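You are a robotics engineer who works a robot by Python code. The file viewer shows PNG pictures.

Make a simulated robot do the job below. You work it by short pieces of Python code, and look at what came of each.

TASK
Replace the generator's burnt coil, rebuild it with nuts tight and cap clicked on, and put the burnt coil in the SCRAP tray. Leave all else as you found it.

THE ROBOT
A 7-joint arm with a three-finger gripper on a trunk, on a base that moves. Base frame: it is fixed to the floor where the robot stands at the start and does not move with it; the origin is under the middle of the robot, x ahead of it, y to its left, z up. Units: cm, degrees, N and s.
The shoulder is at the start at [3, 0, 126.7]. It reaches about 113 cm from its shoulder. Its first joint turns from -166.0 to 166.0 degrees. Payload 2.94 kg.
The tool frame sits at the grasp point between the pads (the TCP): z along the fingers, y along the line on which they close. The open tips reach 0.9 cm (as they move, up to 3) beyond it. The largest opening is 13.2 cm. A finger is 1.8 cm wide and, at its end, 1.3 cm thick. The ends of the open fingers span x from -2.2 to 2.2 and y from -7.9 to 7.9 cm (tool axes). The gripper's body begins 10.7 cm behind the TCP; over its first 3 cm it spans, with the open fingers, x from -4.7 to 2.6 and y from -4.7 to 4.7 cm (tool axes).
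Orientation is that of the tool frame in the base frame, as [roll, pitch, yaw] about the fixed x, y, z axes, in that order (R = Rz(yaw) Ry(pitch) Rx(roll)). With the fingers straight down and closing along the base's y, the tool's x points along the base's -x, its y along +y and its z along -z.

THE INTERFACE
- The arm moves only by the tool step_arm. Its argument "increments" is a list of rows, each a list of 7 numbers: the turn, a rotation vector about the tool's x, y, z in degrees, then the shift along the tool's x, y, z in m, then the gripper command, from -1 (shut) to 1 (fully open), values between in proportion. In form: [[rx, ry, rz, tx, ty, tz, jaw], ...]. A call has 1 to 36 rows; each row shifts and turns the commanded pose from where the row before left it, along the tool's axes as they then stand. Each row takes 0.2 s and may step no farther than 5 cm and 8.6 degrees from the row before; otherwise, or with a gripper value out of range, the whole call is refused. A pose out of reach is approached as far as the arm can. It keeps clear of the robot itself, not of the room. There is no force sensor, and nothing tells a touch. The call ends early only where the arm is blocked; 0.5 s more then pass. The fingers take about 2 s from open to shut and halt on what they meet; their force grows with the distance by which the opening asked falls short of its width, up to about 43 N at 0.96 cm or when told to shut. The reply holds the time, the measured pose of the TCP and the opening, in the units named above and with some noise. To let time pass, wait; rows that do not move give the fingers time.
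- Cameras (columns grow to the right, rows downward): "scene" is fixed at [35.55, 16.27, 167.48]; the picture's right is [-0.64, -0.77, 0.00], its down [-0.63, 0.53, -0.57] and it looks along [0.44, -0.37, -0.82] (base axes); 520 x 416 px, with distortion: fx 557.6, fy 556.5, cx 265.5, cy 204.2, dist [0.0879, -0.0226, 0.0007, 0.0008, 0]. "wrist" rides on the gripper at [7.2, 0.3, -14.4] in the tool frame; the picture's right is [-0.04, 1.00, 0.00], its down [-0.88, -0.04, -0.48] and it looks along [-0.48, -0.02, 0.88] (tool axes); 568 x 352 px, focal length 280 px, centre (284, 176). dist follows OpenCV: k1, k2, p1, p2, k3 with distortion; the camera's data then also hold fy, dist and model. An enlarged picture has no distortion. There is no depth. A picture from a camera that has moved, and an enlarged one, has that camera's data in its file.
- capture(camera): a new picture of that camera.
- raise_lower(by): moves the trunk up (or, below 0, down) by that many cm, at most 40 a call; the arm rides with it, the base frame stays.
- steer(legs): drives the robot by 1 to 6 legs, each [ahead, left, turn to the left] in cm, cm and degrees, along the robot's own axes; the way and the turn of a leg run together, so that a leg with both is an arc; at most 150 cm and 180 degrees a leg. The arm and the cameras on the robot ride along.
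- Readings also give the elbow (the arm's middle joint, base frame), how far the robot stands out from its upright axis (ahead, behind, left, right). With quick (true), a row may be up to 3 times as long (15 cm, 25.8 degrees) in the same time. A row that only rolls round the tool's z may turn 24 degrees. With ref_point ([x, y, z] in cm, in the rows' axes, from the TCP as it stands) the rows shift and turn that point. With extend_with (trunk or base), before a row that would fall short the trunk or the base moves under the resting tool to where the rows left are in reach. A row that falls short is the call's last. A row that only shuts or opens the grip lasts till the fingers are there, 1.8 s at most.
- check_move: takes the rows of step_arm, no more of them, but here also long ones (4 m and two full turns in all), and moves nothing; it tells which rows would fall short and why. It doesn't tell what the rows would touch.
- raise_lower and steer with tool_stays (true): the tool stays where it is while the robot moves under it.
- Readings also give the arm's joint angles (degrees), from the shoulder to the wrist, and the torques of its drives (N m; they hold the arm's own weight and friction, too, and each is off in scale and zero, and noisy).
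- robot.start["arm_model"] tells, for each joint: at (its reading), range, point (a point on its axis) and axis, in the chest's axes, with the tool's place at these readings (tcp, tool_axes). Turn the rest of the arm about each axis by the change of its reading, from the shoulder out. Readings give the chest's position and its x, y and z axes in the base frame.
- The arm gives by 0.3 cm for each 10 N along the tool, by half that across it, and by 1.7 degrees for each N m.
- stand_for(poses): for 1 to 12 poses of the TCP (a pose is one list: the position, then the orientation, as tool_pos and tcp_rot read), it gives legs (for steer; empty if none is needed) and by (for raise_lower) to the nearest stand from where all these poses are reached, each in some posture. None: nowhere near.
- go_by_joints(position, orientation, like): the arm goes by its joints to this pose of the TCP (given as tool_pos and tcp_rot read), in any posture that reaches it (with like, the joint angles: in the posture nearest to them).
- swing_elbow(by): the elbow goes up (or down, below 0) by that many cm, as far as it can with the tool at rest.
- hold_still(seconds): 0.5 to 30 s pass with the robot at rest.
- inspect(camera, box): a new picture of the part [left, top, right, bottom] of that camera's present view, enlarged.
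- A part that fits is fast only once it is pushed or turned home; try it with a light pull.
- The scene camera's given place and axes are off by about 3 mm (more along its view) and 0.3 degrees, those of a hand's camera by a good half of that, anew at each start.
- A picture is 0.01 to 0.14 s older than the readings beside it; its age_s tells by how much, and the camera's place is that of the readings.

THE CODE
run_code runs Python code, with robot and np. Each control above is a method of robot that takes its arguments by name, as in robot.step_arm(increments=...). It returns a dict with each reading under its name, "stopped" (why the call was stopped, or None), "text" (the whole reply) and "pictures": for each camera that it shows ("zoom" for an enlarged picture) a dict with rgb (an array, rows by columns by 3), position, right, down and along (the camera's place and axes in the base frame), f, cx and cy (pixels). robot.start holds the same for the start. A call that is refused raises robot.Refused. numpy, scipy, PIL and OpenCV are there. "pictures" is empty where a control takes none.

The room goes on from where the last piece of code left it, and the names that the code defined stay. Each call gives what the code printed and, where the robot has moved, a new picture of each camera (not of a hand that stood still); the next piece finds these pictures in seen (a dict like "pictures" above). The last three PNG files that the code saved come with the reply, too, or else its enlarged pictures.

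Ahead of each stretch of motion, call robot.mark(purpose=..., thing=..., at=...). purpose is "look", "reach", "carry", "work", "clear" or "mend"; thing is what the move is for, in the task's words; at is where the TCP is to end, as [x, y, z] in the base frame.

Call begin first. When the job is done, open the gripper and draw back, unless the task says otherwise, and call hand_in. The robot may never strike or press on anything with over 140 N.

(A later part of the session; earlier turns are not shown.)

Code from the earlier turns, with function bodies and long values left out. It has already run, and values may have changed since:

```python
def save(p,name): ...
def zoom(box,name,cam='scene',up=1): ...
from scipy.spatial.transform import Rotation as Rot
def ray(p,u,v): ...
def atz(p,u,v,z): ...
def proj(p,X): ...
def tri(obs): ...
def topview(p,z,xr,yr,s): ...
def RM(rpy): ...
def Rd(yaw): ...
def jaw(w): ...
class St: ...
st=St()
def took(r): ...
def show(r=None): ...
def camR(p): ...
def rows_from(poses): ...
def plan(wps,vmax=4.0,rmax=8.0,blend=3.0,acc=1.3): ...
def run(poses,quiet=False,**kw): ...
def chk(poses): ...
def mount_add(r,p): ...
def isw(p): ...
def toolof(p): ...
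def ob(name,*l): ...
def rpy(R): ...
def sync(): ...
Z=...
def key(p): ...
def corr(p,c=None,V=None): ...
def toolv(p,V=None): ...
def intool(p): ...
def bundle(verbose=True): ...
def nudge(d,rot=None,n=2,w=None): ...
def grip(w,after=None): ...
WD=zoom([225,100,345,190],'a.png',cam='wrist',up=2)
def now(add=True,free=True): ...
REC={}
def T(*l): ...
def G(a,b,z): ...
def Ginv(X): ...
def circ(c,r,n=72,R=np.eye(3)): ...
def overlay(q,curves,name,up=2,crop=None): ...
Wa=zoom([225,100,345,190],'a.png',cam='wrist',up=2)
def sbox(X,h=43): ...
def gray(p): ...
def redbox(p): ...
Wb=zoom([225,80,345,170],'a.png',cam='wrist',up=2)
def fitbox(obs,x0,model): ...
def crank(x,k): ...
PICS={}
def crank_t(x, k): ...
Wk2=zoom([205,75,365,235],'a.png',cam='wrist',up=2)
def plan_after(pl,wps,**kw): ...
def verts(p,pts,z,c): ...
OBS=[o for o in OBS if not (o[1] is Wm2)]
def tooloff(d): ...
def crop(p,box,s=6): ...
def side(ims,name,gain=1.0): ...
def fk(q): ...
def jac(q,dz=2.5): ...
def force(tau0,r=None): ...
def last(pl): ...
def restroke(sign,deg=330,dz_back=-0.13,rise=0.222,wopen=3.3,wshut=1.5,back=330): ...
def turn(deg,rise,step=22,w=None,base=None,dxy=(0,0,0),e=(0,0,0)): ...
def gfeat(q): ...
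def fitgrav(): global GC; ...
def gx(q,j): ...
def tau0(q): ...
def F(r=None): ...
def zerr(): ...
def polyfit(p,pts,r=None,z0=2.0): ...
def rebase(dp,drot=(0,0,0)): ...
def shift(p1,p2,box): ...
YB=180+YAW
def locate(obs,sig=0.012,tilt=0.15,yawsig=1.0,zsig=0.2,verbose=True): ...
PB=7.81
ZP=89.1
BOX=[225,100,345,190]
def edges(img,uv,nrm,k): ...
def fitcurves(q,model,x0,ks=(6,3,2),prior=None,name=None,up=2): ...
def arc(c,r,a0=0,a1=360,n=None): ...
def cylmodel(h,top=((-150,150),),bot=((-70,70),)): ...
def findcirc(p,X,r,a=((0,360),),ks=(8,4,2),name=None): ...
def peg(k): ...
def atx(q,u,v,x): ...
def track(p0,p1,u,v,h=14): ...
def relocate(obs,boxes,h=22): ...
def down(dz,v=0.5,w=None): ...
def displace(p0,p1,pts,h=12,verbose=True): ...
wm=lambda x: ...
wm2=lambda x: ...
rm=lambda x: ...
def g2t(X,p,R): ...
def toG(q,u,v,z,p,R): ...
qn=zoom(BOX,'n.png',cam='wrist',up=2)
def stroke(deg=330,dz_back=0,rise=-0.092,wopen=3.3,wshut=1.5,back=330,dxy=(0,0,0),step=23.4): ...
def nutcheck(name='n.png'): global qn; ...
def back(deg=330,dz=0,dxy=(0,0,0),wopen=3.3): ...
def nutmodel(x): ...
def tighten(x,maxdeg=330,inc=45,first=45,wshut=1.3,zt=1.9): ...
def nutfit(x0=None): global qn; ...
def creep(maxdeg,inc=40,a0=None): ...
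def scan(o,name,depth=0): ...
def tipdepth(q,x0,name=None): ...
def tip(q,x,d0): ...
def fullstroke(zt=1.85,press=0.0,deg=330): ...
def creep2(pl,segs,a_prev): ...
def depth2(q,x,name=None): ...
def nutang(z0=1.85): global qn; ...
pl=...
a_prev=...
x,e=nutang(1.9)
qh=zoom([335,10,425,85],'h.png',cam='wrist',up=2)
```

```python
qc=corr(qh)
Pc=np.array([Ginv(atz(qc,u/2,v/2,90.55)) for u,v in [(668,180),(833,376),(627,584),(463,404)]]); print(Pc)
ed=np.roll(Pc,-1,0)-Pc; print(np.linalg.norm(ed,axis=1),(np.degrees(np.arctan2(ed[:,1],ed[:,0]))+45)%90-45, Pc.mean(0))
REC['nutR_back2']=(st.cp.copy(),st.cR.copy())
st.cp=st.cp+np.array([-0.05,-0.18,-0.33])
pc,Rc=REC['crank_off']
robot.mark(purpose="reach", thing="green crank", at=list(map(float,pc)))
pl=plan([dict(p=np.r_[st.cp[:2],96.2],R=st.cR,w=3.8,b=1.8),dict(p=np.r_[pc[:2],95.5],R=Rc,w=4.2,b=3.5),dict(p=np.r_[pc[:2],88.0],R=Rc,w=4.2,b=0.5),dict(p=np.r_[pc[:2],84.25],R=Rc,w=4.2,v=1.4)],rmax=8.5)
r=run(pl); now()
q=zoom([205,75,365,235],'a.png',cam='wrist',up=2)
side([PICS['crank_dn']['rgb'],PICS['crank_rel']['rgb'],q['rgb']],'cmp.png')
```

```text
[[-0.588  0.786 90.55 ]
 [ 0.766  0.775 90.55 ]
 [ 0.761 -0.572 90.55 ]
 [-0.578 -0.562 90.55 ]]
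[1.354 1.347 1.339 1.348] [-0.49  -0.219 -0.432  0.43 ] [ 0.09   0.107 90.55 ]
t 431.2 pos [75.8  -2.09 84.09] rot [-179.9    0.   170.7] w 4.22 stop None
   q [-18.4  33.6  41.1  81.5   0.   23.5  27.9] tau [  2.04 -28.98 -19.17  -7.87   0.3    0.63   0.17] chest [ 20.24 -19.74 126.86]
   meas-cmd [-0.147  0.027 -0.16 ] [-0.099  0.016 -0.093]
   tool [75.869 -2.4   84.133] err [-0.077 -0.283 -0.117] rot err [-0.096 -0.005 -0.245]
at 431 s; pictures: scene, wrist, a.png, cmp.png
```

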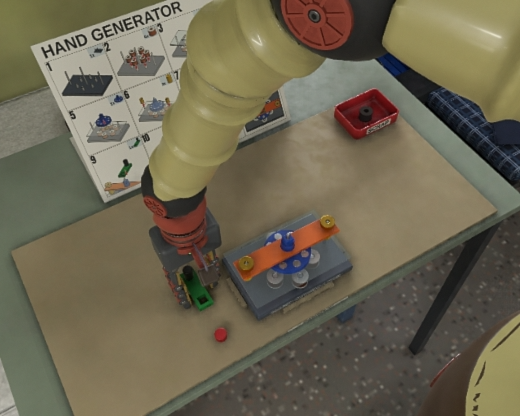

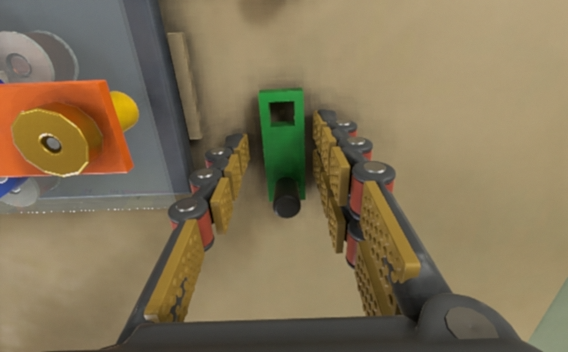

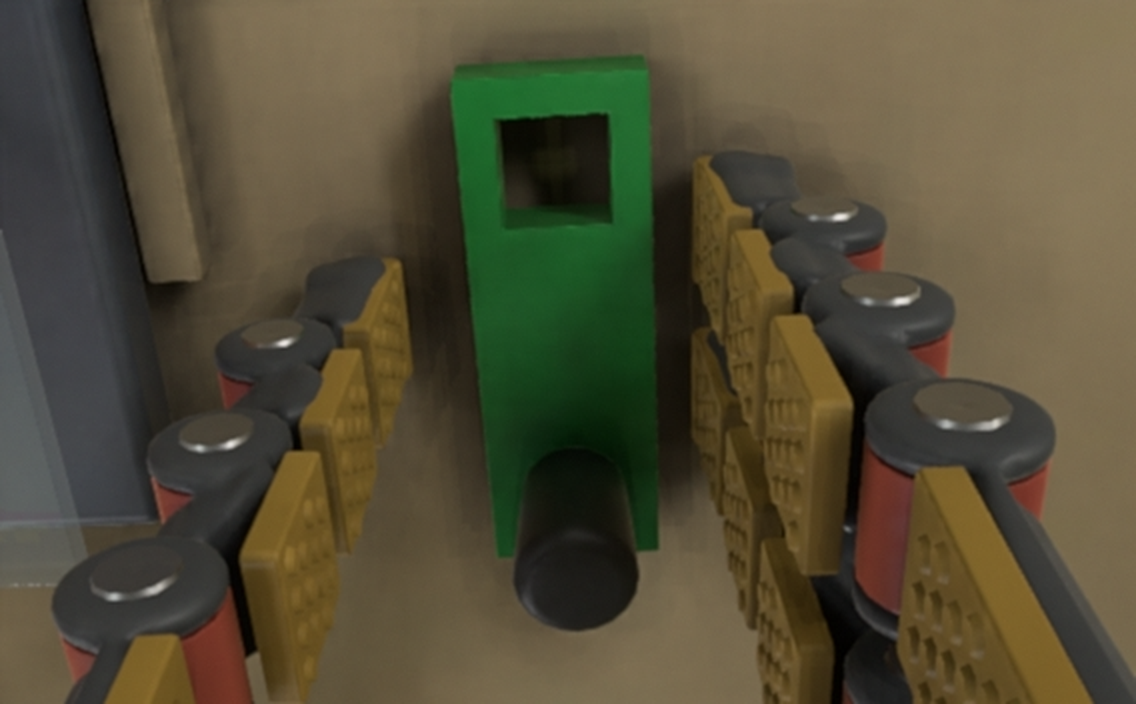

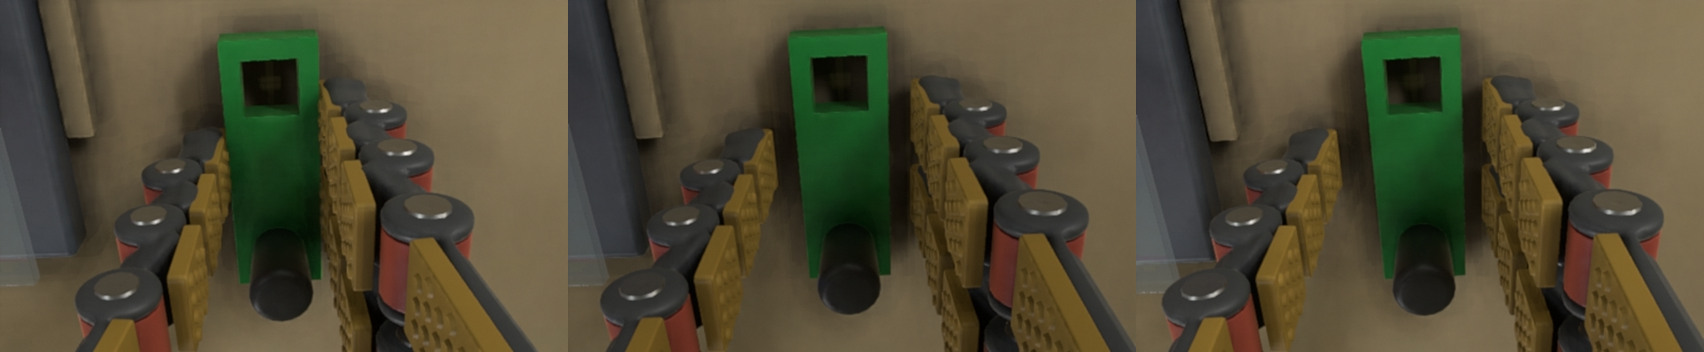

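```python
r=run(grip(1.4,nudge([0.02,0.19,0.13],n=1)))
q=zoom([205,75,365,235],'a.png',cam='wrist',up=2)
if 2.45<r['gripper_width']<2.75:
    robot.mark(purpose="carry", thing="green crank", at=list(map(float,REC['crank_on'][0])))
    RC=Rd(YB); pt=G(2.45,0.12,94.1)
    pl=plan([dict(p=np.r_[st.cp[:2],96.3],R=st.cR,b=3),dict(p=np.r_[pt[:2],96.3],R=RC,b=0.8),dict(p=pt,R=RC,v=1.0)],rmax=8.5)
    r=run(pl); now(); print(F())
    qa=zoom([250,80,315,140],'b.png',cam='wrist',up=2)
    qb=zoom([110,60,450,200],'c.png',cam='wrist',up=2)
```

```text
t 432.5 pos [75.92 -2.   84.12] rot [-179.9    0.   170.6] w 2.6 stop None
   q [-18.6  33.9  40.9  81.2  -0.1  23.7  28.2] tau [  1.05 -27.99 -19.99  -7.56   0.16   0.75   0.23] chest [ 20.23 -19.75 126.86]
   meas-cmd [-0.037 -0.074  0.   ] [-0.099  0.016 -0.193]
t 435.3 pos [ 71.72 -17.05  94.01] rot [-179.9    0.   170.6] w 2.6 stop None
   q [-3.4 16.  42.1 96.6 -0.1 25.1 13. ] tau [  1.16 -23.64 -18.75  -8.04   0.1    0.71   0.24] chest [ 20.1  -19.92 126.71]
   meas-cmd [-0.229 -0.058 -0.09 ] [-0.099  0.016 -0.1  ]
   tool [ 71.697 -17.006  93.851] err [-0.253 -0.013 -0.249] rot err [-0.019  0.161 -0.196]
[ 0.087  0.435 -0.166]
at 435 s; pictures: scene, wrist, a.png, b.png, c.png
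```

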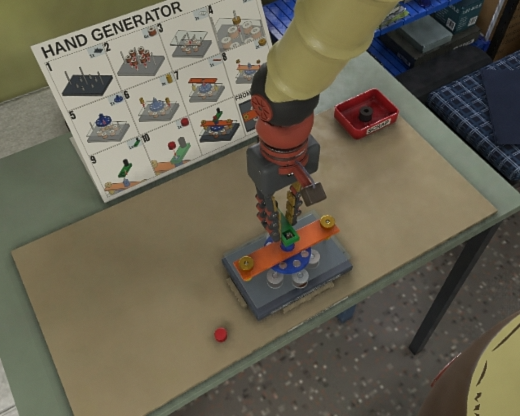

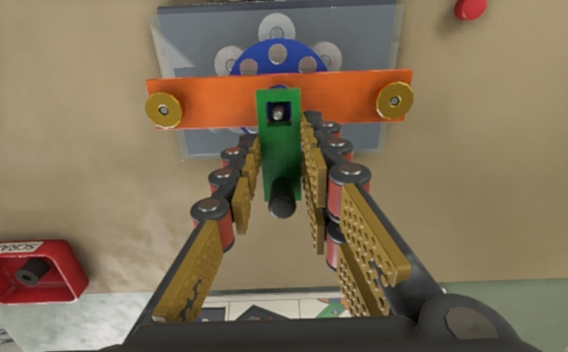

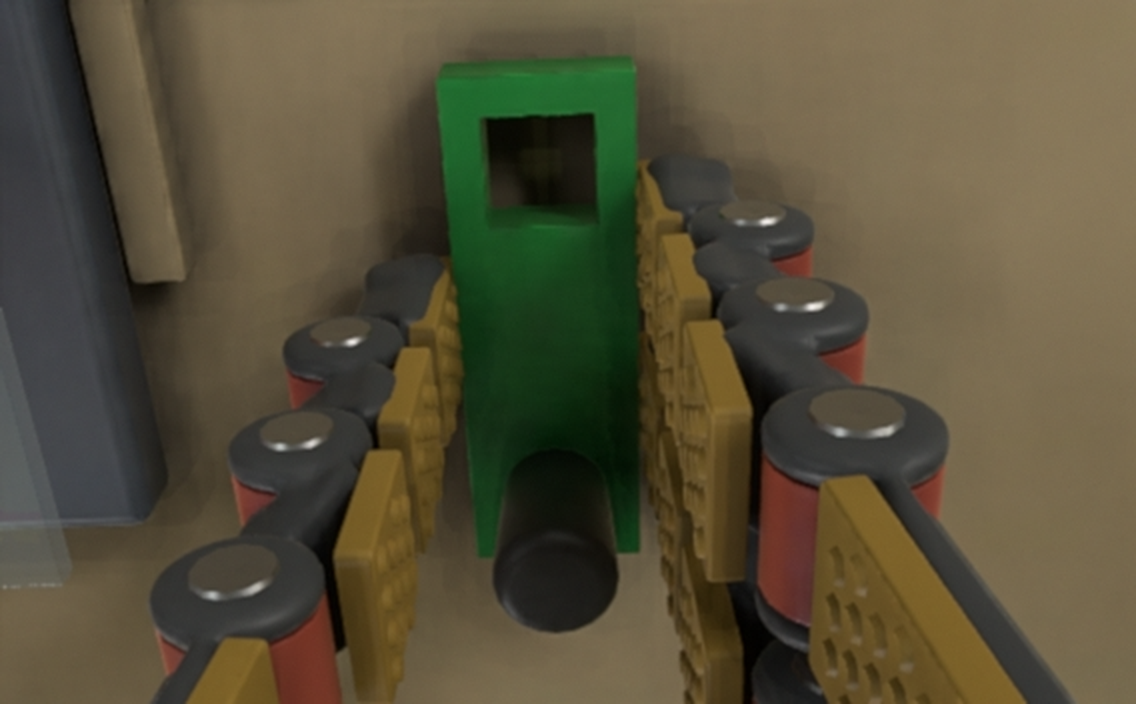

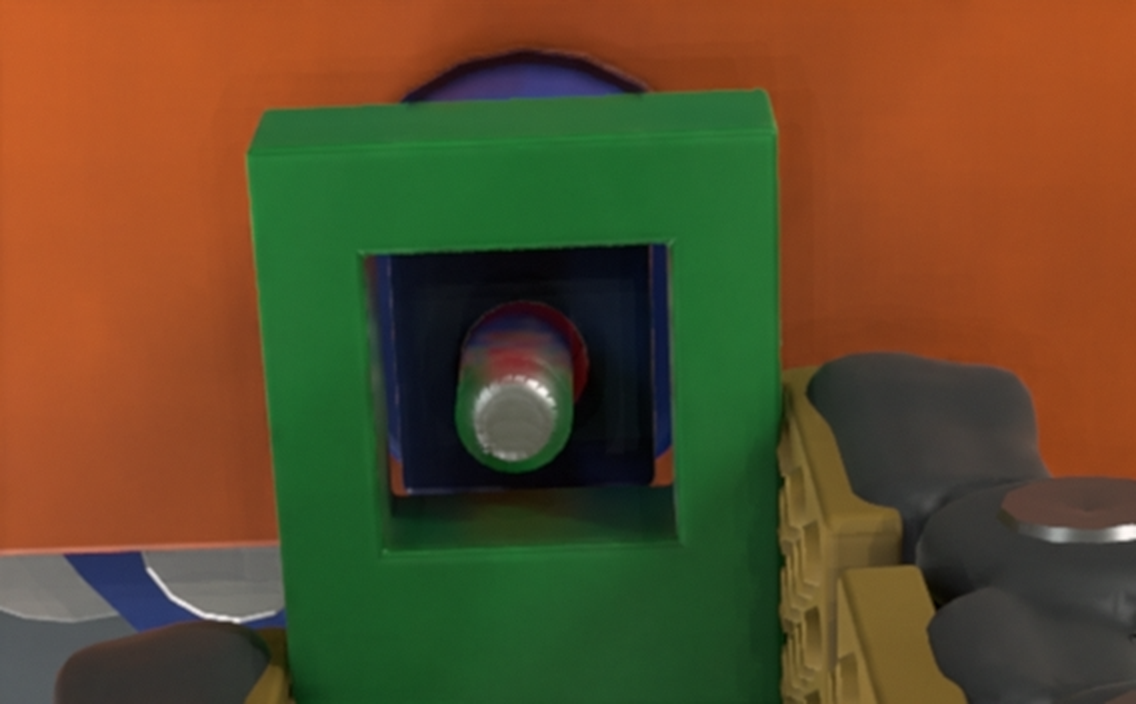

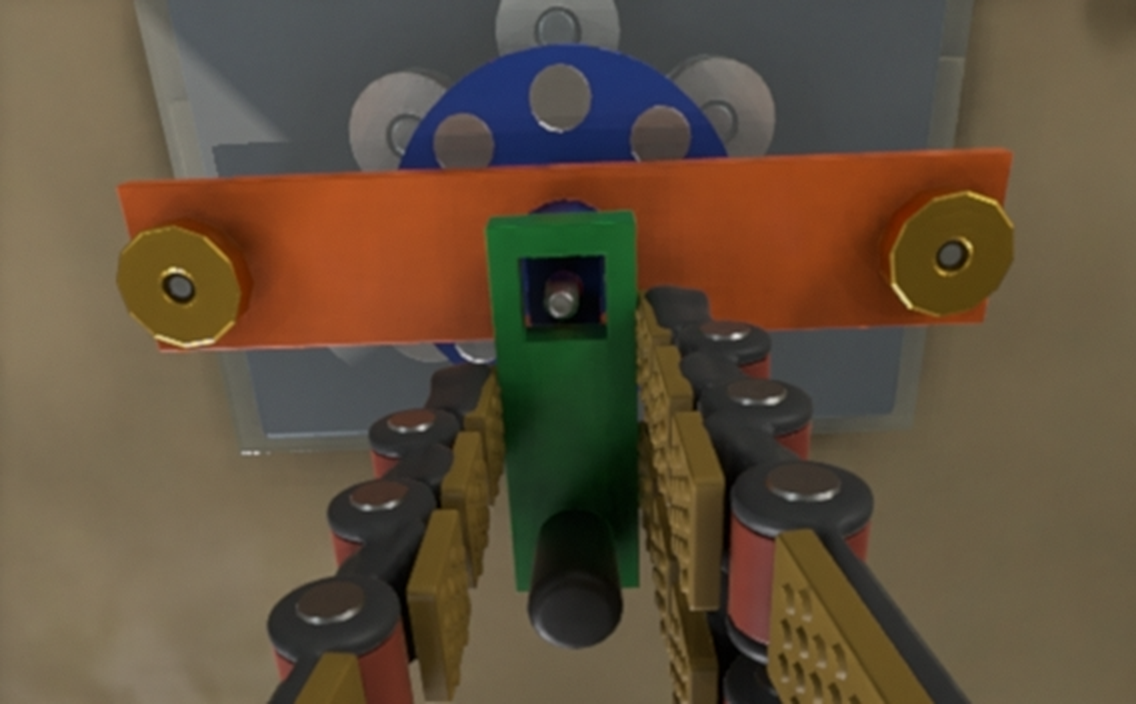

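```python
p,R=locate([(qb,179,287,(0,-PB,ZP)),(qb,952,254,(0,PB,ZP))])
qi=intool(qa); zh=(R.T@(np.array([0,0,90.55])-p))[2]; print('zh',zh, 'axis',R.T@(np.array([0,0,90.55])-p))
for z in (2.0,2.1,2.2):
    Hc=np.array([atz(qi,u/2,v/2,z) for u,v in [(360,253),(673,241),(681,541),(385,553)]]); ed=np.roll(Hc,-1,0)-Hc
    print(z,Hc.mean(0),np.linalg.norm(ed,axis=1),(np.degrees(np.arctan2(ed[:,1],ed[:,0]))+45)%90-45, 'bottom far',atz(qi,533/2,489.5/2,z+0.96))
Sq=np.array([atz(qi,u/2,v/2,zh) for u,v in [(405,492),(655,483),(391,257),(650,247)]]); print(Sq, Sq[:2].mean(0)+[0.675,0,0])
print('hub hole near edge',atz(qi,526/2,300/2,zh),'right',atz(qi,588/2,362/2,zh))
print('shaft top',atz(qi,515/2,420/2,zh-0.98))
```

```text
tool in generator [ 2.219  0.054 93.798] [-179.954   -0.154 -179.965] corr [ 0.017 -0.012 -0.053 -0.001 -0.001  0.231] res [ 0.  0. -0. -0.]
zh 3.25373406805933 axis [ 2.211 -0.05   3.254]
2.0 [2.407 0.005 2.   ] [1.53  1.521 1.513 1.526] [ 0.308  0.123  0.115 -0.514] bottom far [1.643 0.001 2.96 ]
2.1 [2.378 0.003 2.1  ] [1.539 1.531 1.522 1.536] [ 0.308  0.123  0.115 -0.514] bottom far [ 1.611 -0.001  3.06 ]
2.2 [2.349 0.    2.2  ] [1.549 1.54  1.532 1.545] [ 0.308  0.123  0.115 -0.514] bottom far [ 1.579 -0.003  3.16 ]
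[[ 1.566 -0.704  3.254]
 [ 1.557  0.661  3.254]
 [ 2.843 -0.69   3.254]
 [ 2.836  0.675  3.254]] [ 2.236 -0.021  3.254]
hub hole near edge [2.585 0.009 3.254] right [2.239 0.323 3.254]
shaft top [ 2.229 -0.057  2.274]
at 435 s; pictures: none, as the robot has not moved
```

```python
pl=nudge([-0.15,-0.02,0.0],n=1); p1=pl[-1][0]
r=run(pl+[(p1+np.array([0,0,-d]),st.cR,st.cw) for d in (0.1,0.35,0.6)])
now(free=False); f=F(); z=zerr(); print(f,z)
qa=zoom([250,80,315,140],'b.png',cam='wrist',up=2)
if f[2]<3.5:
    r=run([(p1+np.array([0,0,-d]),st.cR,st.cw) for d in (0.9,1.12)])
    now(free=False); f=F(); z=zerr(); print(f,z)
    qa=zoom([250,80,315,140],'c.png',cam='wrist',up=2)
    qs=zoom(sbox(G(0,0,90),h=25),'s.png',up=2)
```

```text
t 436.5 pos [ 71.78 -17.16  93.6 ] rot [-179.9    0.   170.7] w 2.6 stop None
   q [-3.3 16.6 42.2 96.1 -0.1 24.7 12.8] tau [  1.07 -23.23 -18.63  -7.74   0.     0.64   0.28] chest [ 20.09 -19.92 126.71]
   meas-cmd [-0.314 -0.124  0.1  ] [-0.099  0.016 -0.   ]
   tool [ 71.919 -17.184  93.568] err [-0.176 -0.148  0.068] rot err [-0.111  0.037 -0.159]
[-0.183  1.177  0.956] 0.08415302739726371
t 437.2 pos [ 71.89 -16.93  92.96] rot [-179.9    0.   170.6] w 2.6 stop None
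   q [-3.4 17.2 42.5 95.8 -0.1 24.3 13. ] tau [  2.18 -23.07 -19.93  -8.39   0.09   0.59   0.23] chest [ 20.08 -19.92 126.71]
   meas-cmd [-0.204  0.106 -0.02 ] [-0.099  0.016 -0.1  ]
   tool [ 71.957 -17.099  93.06 ] err [-0.137 -0.062  0.08 ] rot err [-0.18  -0.042 -0.217]
[-0.428  0.631 -0.501] 0.02986405921368629
at 437 s; pictures: scene, wrist, b.png, c.png, s.png
```

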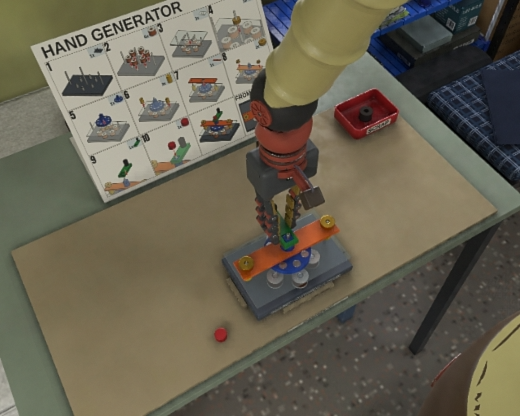

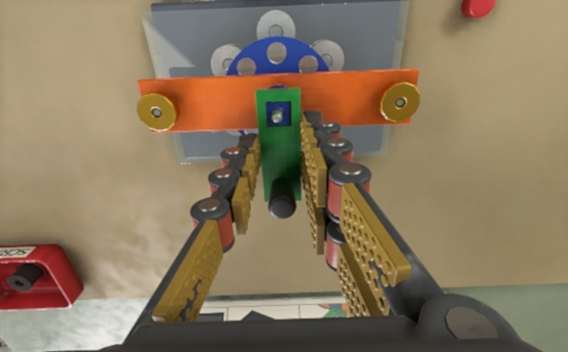

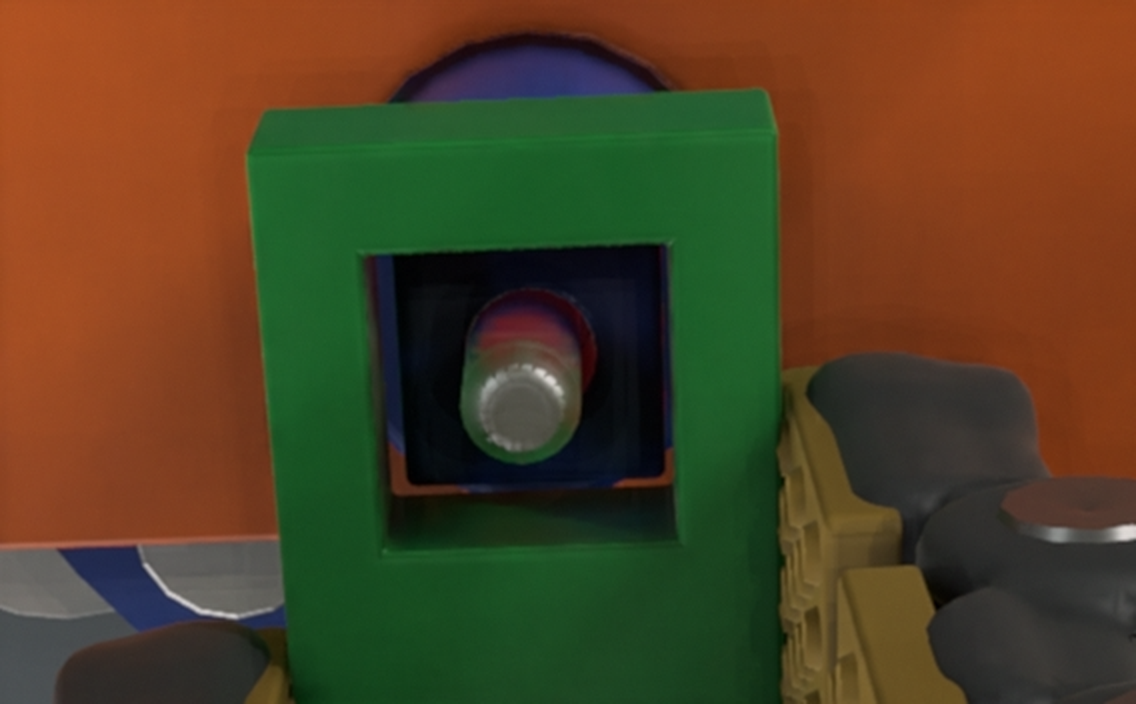

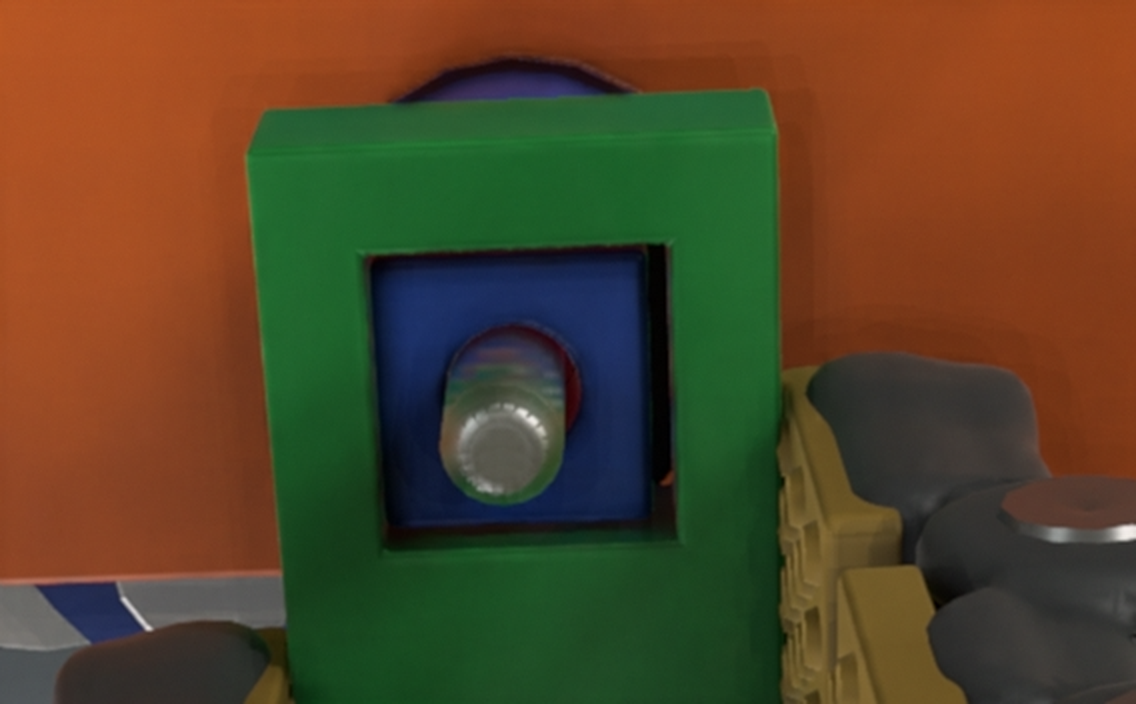

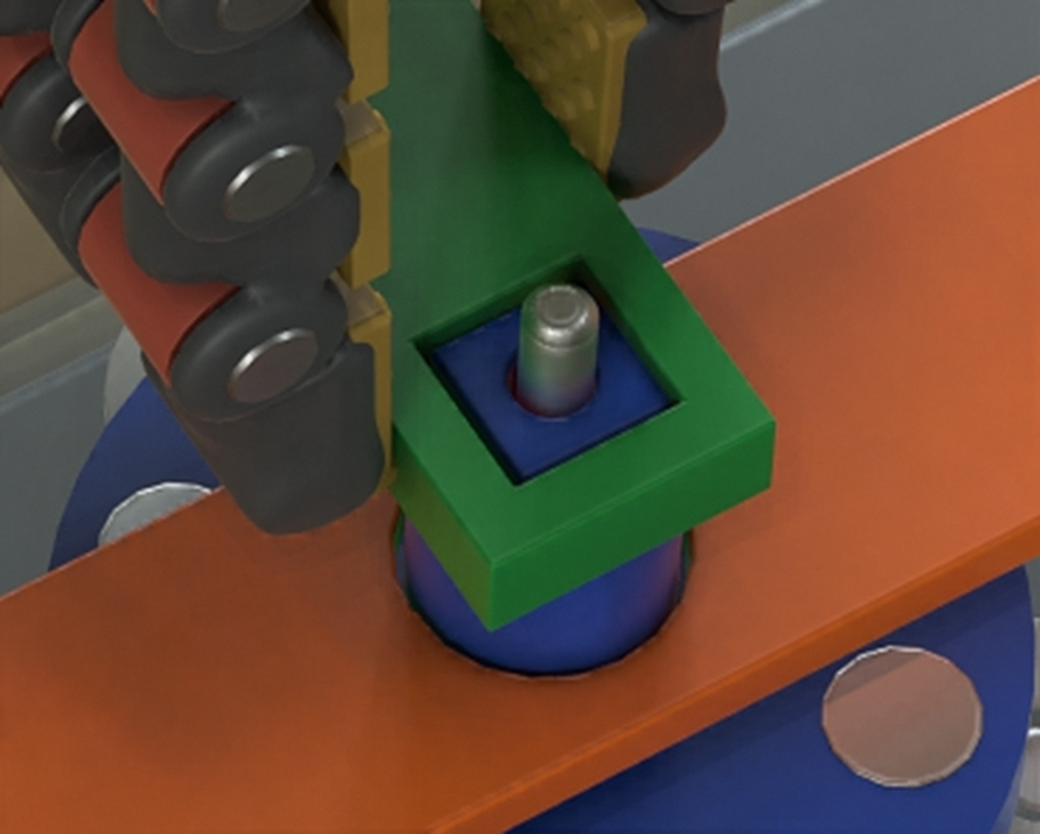

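```python
r=run(nudge([0.0,-0.03,0.28],n=2))
now(free=False); f=F(); z=zerr(); print(f,z)
qa=zoom([250,80,315,140],'b.png',cam='wrist',up=2)
robot.mark(purpose="clear", thing="green crank", at=list(map(float,st.cp+[0,0,5])))
r=run(grip(4.0)); now()
qa=zoom([205,75,365,235],'c.png',cam='wrist',up=2)
qs=zoom(sbox(G(0,0,90),h=25),'s.png',up=2)
```

```text
t 437.9 pos [ 71.8  -17.19  92.82] rot [179.9  -0.3 170.5] w 2.6 stop None
   q [-3.1 17.5 42.5 95.6  0.2 24.3 12.4] tau [  2.51 -20.88 -18.46  -8.06   0.05   0.6    0.16] chest [ 20.02 -19.91 126.83]
   meas-cmd [-0.289 -0.124  0.12 ] [ 0.148  0.28  -0.2  ]
   tool [ 71.815 -17.191  92.716] err [-0.274 -0.125  0.016] rot err [-0.028  0.203 -0.218]
[-0.525  0.99   3.206] 0.06792940519527946
t 438.9 pos [ 71.96 -17.21  92.73] rot [-179.7    0.2  170.5] w 3.99 stop None
   q [-3.4 17.4 42.7 95.7 -0.7 23.8 13.5] tau [  1.53 -23.   -18.96  -7.85   0.06   0.66   0.2 ] chest [ 20.05 -19.93 126.82]
   meas-cmd [-0.129 -0.144  0.03 ] [-0.329 -0.148 -0.201]
   tool [ 71.868 -17.212  92.608] err [-0.221 -0.146 -0.092] rot err [-0.326 -0.156 -0.109]
at 439 s; pictures: scene, wrist, b.png, c.png, s.png
```

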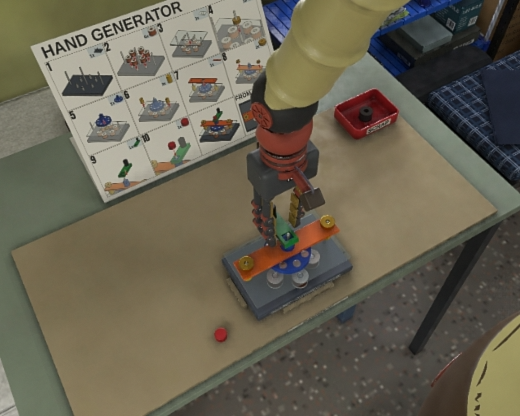

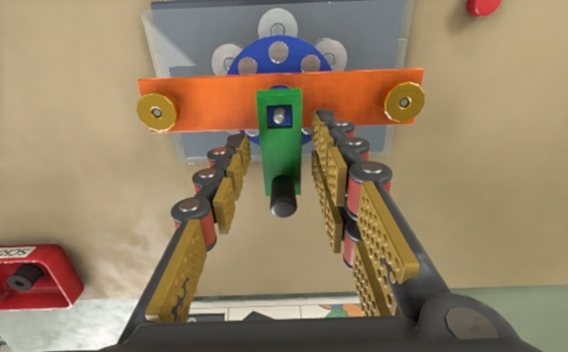

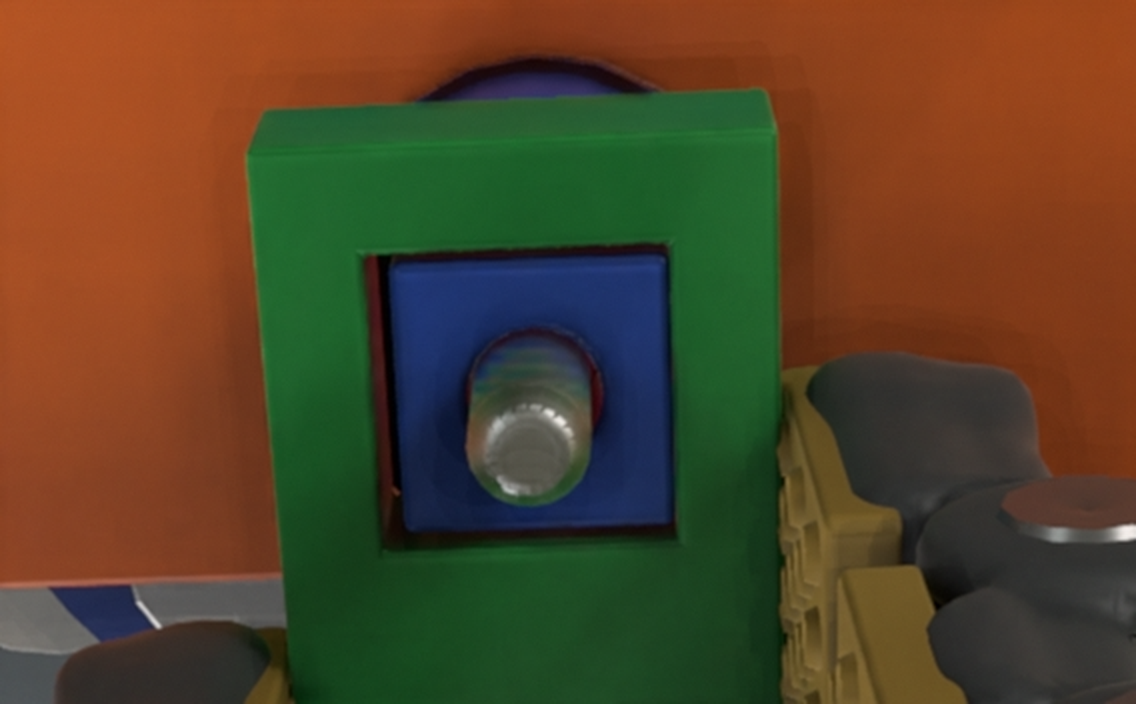

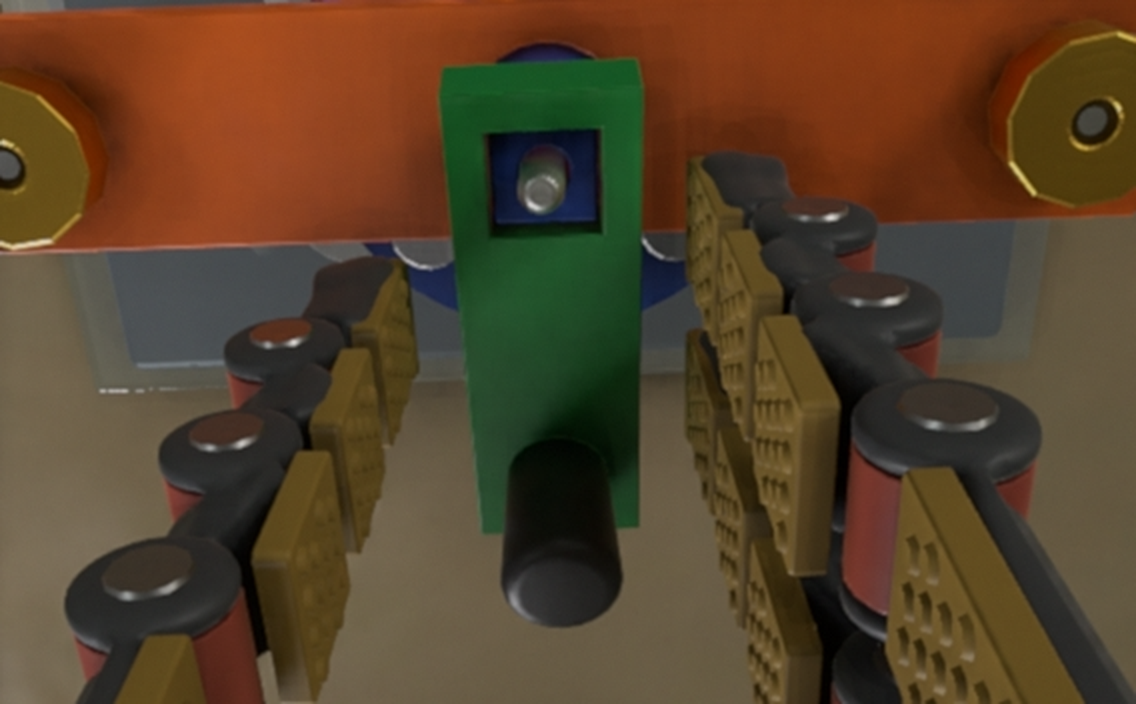

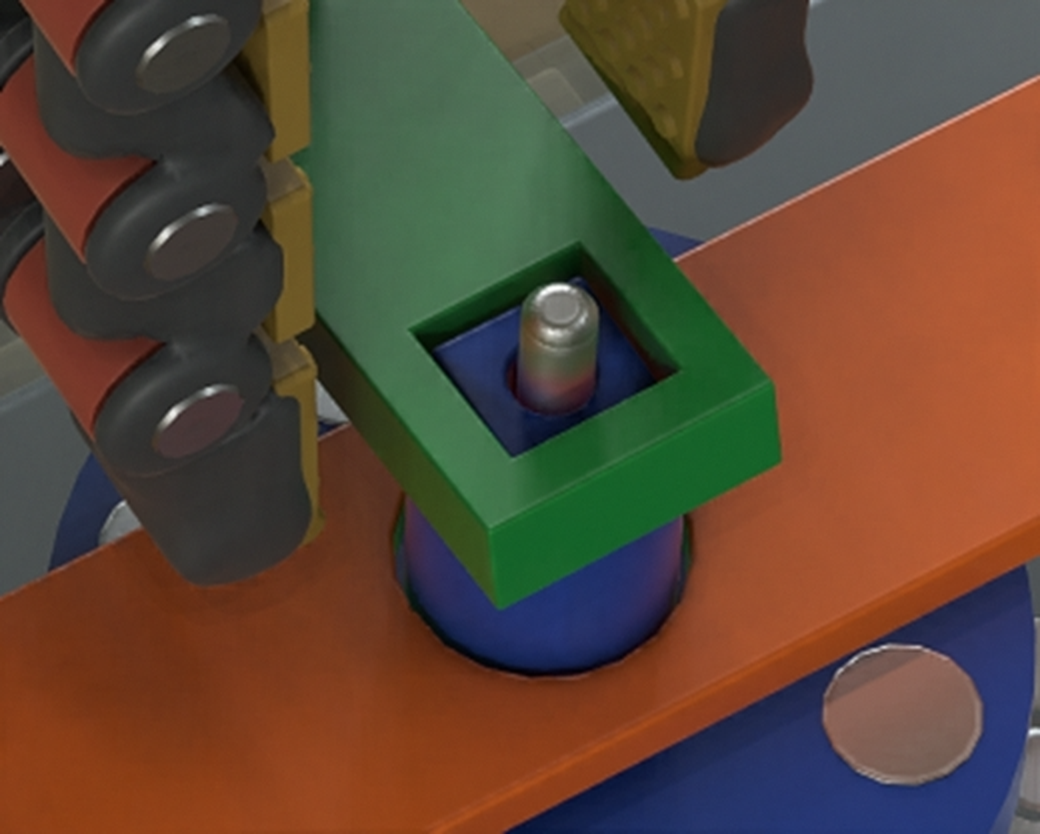

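```python
RC=Rd(YB); pc=np.array([66.82,-0.1,84.4])
robot.mark(purpose="reach", thing="red cap", at=[66.7,-0.2,84.15])
a0=Ginv(st.cp)
pl=plan([dict(p=G(a0[0]-0.8,a0[1],96.8),R=RC,w=4.0,b=1.5),dict(p=np.r_[pc[:2],95.0],R=RC,w=3.5,b=3.5),dict(p=np.r_[pc[:2],88.0],R=RC,w=3.5,b=0.5),dict(p=pc,R=RC,w=3.5,v=1.4)],rmax=8.5)
r=run(pl); now()
q=zoom(BOX,'a.png',cam='wrist',up=2)
side([Wa['rgb'],Wb['rgb'],q['rgb']],'cmp.png')
side([WD['rgb'],OBS[47][1]['rgb'],Z['rgb']],'cmp2.png')
```

```text
t 441.7 pos [66.64 -0.29 84.5 ] rot [-179.9    0.   170.4] w 3.5 stop None
   q [-24.1  25.6  46.6  91.5   0.   16.2  33.6] tau [  2.06 -24.92 -18.09  -6.29   0.27   0.65   0.23] chest [ 20.16 -19.66 126.91]
   meas-cmd [-0.18 -0.19  0.1 ] [-0.099  0.016 -0.3  ]
   tool [66.641 -0.125 84.355] err [-0.179 -0.025 -0.045] rot err [-0.073  0.136 -0.245]
at 442 s; pictures: scene, wrist, a.png, cmp.png, cmp2.png
```

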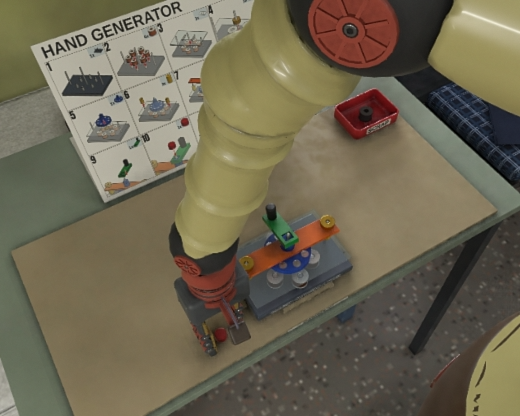

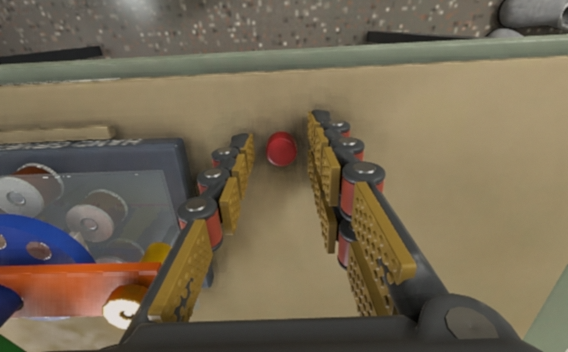

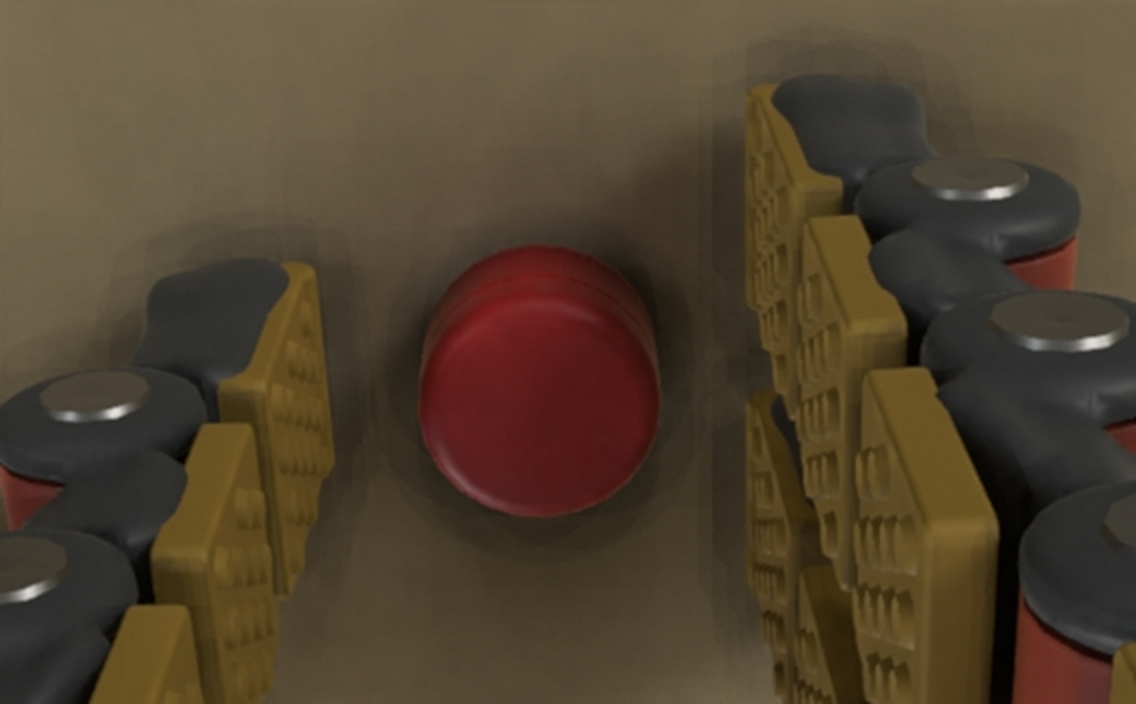

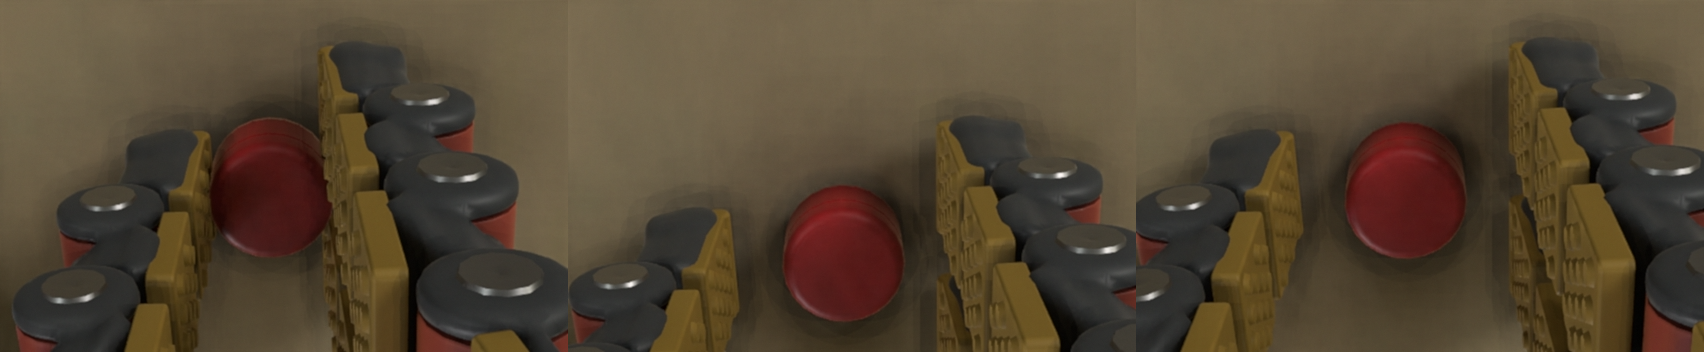

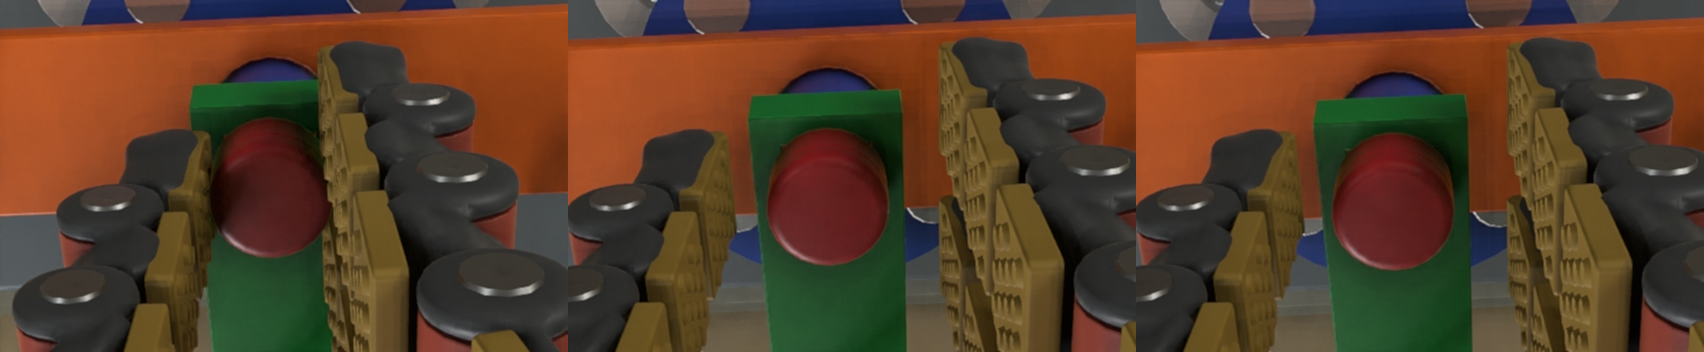

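```python
capmodel=lambda x:[arc(x[:3]+[0,0,0.12],1.0,115,245),arc(x[:3]+[0,0,1.28],0.98,-50,50)]
x,e=fitcurves(intool(q),capmodel,[-0.05,0.05,2.22],prior=[1,1,0.01],name='o.png'); print(x,e)
xa,e=fitcurves(intool(WD),capmodel,[-0.0,0.05,1.94],prior=[1,1,0.01]); print('orig hold',xa,e)
r=run(grip(0.6,nudge([x[0]-0.0,x[1]-0.05,0.15],n=1)))
q=zoom(BOX,'a.png',cam='wrist',up=2)
x,e=fitcurves(intool(q),capmodel,[0,0.05,2.07],prior=[1,1,0.01]); print(x,e); XC=x
if 1.75<r['gripper_width']<1.98:
    robot.mark(purpose="carry", thing="red cap", at=list(map(float,G(0,0,95.2))))
    ph=G(0.15,0.1,97.0)-RC@np.array([0.55,0,0])
    pl=plan([dict(p=np.r_[st.cp[:2],97.6],R=RC,b=4.5),dict(p=ph+[0,0,0.6],R=RC,b=0.4),dict(p=ph,R=RC,v=1.5)],rmax=8.5)
    print([np.round(Ginv(a[0]),1).tolist() for a in pl])
```

```text
[-0.173  0.034  2.22 ] 0.1285133838850741
orig hold [0.015 0.057 1.938] 0.4953494325637653
t 443.0 pos [66.9  -0.36 84.28] rot [-179.8   -0.1  170.4] w 1.89 stop None
   q [-23.9  25.9  46.4  91.1  -0.2  16.5  33.6] tau [  1.58 -23.4  -18.55  -6.55   0.13   0.61   0.23] chest [ 20.11 -19.68 126.91]
   meas-cmd [-0.088 -0.216  0.03 ] [-0.181  0.131 -0.3  ]
[0.042 0.074 2.186] 0.2840138653438591
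[[-5.2, 15.9, 85.1], [-5.2, 15.9, 86.9], [-5.2, 15.9, 89.9], [-5.2, 15.9, 93.5], [-4.7, 14.6, 96.7], [-3.5, 11.3, 97.6], [-2.2, 7.9, 97.6], [-1.0, 4.6, 97.6], [0.0, 1.9, 97.6], [0.6, 0.3, 97.6], [0.7, 0.1, 97.0]]
at 443 s; pictures: scene, wrist, o.png, a.png
```

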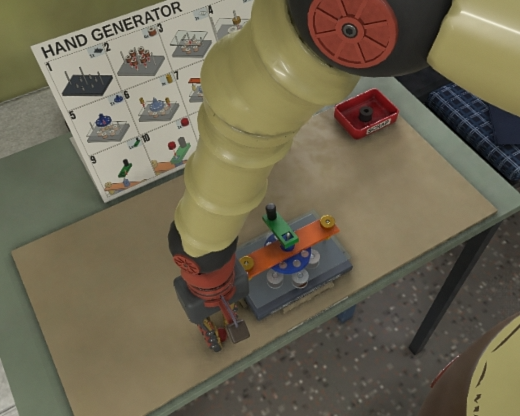

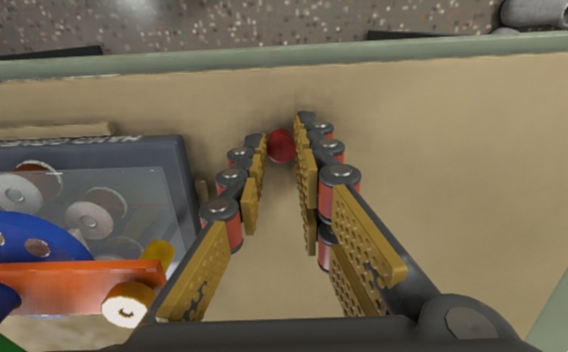

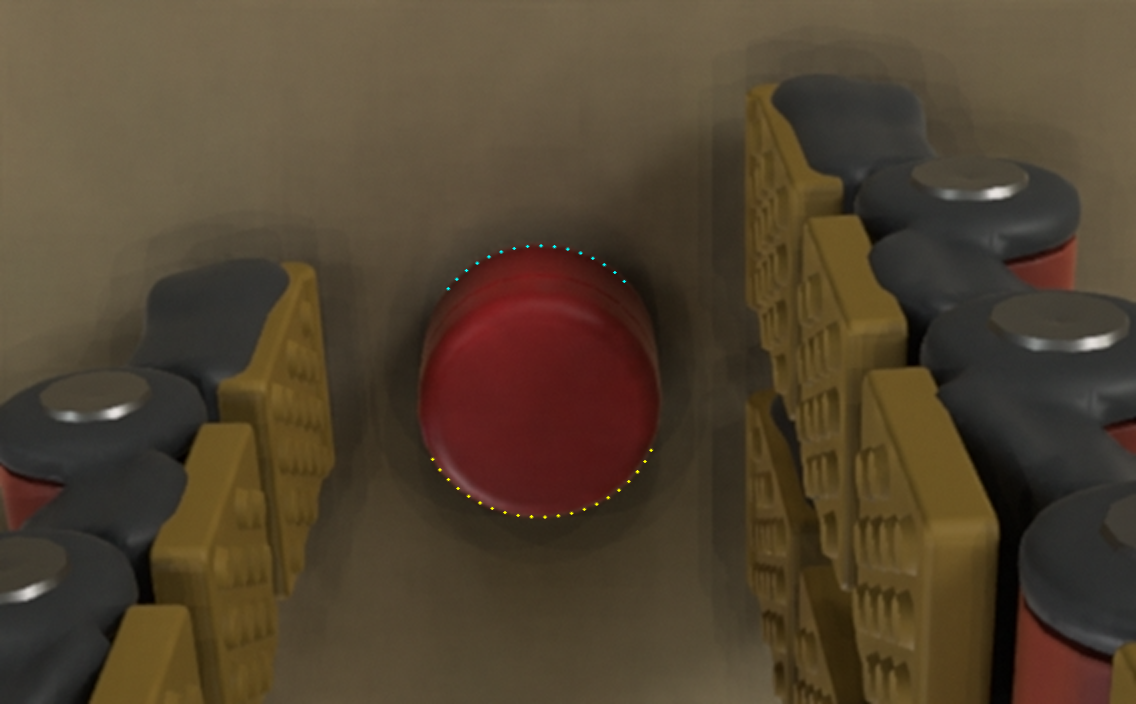

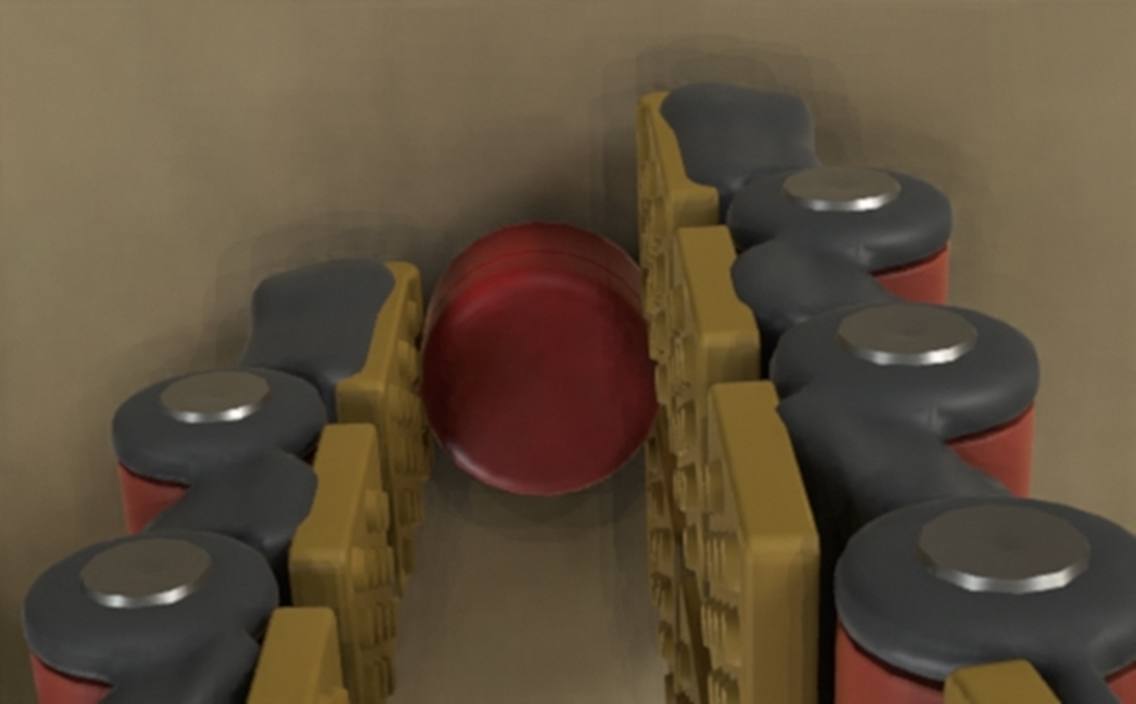

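```python
r=run(pl); now(); print(F())
qa=zoom(BOX,'a.png',cam='wrist',up=2)
qb=zoom([120,60,440,200],'b.png',cam='wrist',up=2)
x,e=fitcurves(intool(qa),capmodel,XC,prior=[1,1,0.01]); print(x,e)
```

```text
t 445.6 pos [ 70.05 -16.66  96.97] rot [-179.9    0.1  170.4] w 1.89 stop None
   q [ -3.9  11.3  41.5 100.2  -0.1  26.7  13.4] tau [  1.08 -21.64 -19.19  -8.65   0.14   0.62   0.18] chest [ 20.04 -19.93 126.81]
   meas-cmd [-0.169  0.069 -0.03 ] [-0.115 -0.082 -0.3  ]
   tool [ 70.086 -16.82   96.89 ] err [-0.133 -0.091 -0.11 ] rot err [-0.203  0.045 -0.179]
[-0.245  0.104 -0.188]
[0.043 0.075 2.186] 0.2698688355120793
at 446 s; pictures: scene, wrist, a.png, b.png
```

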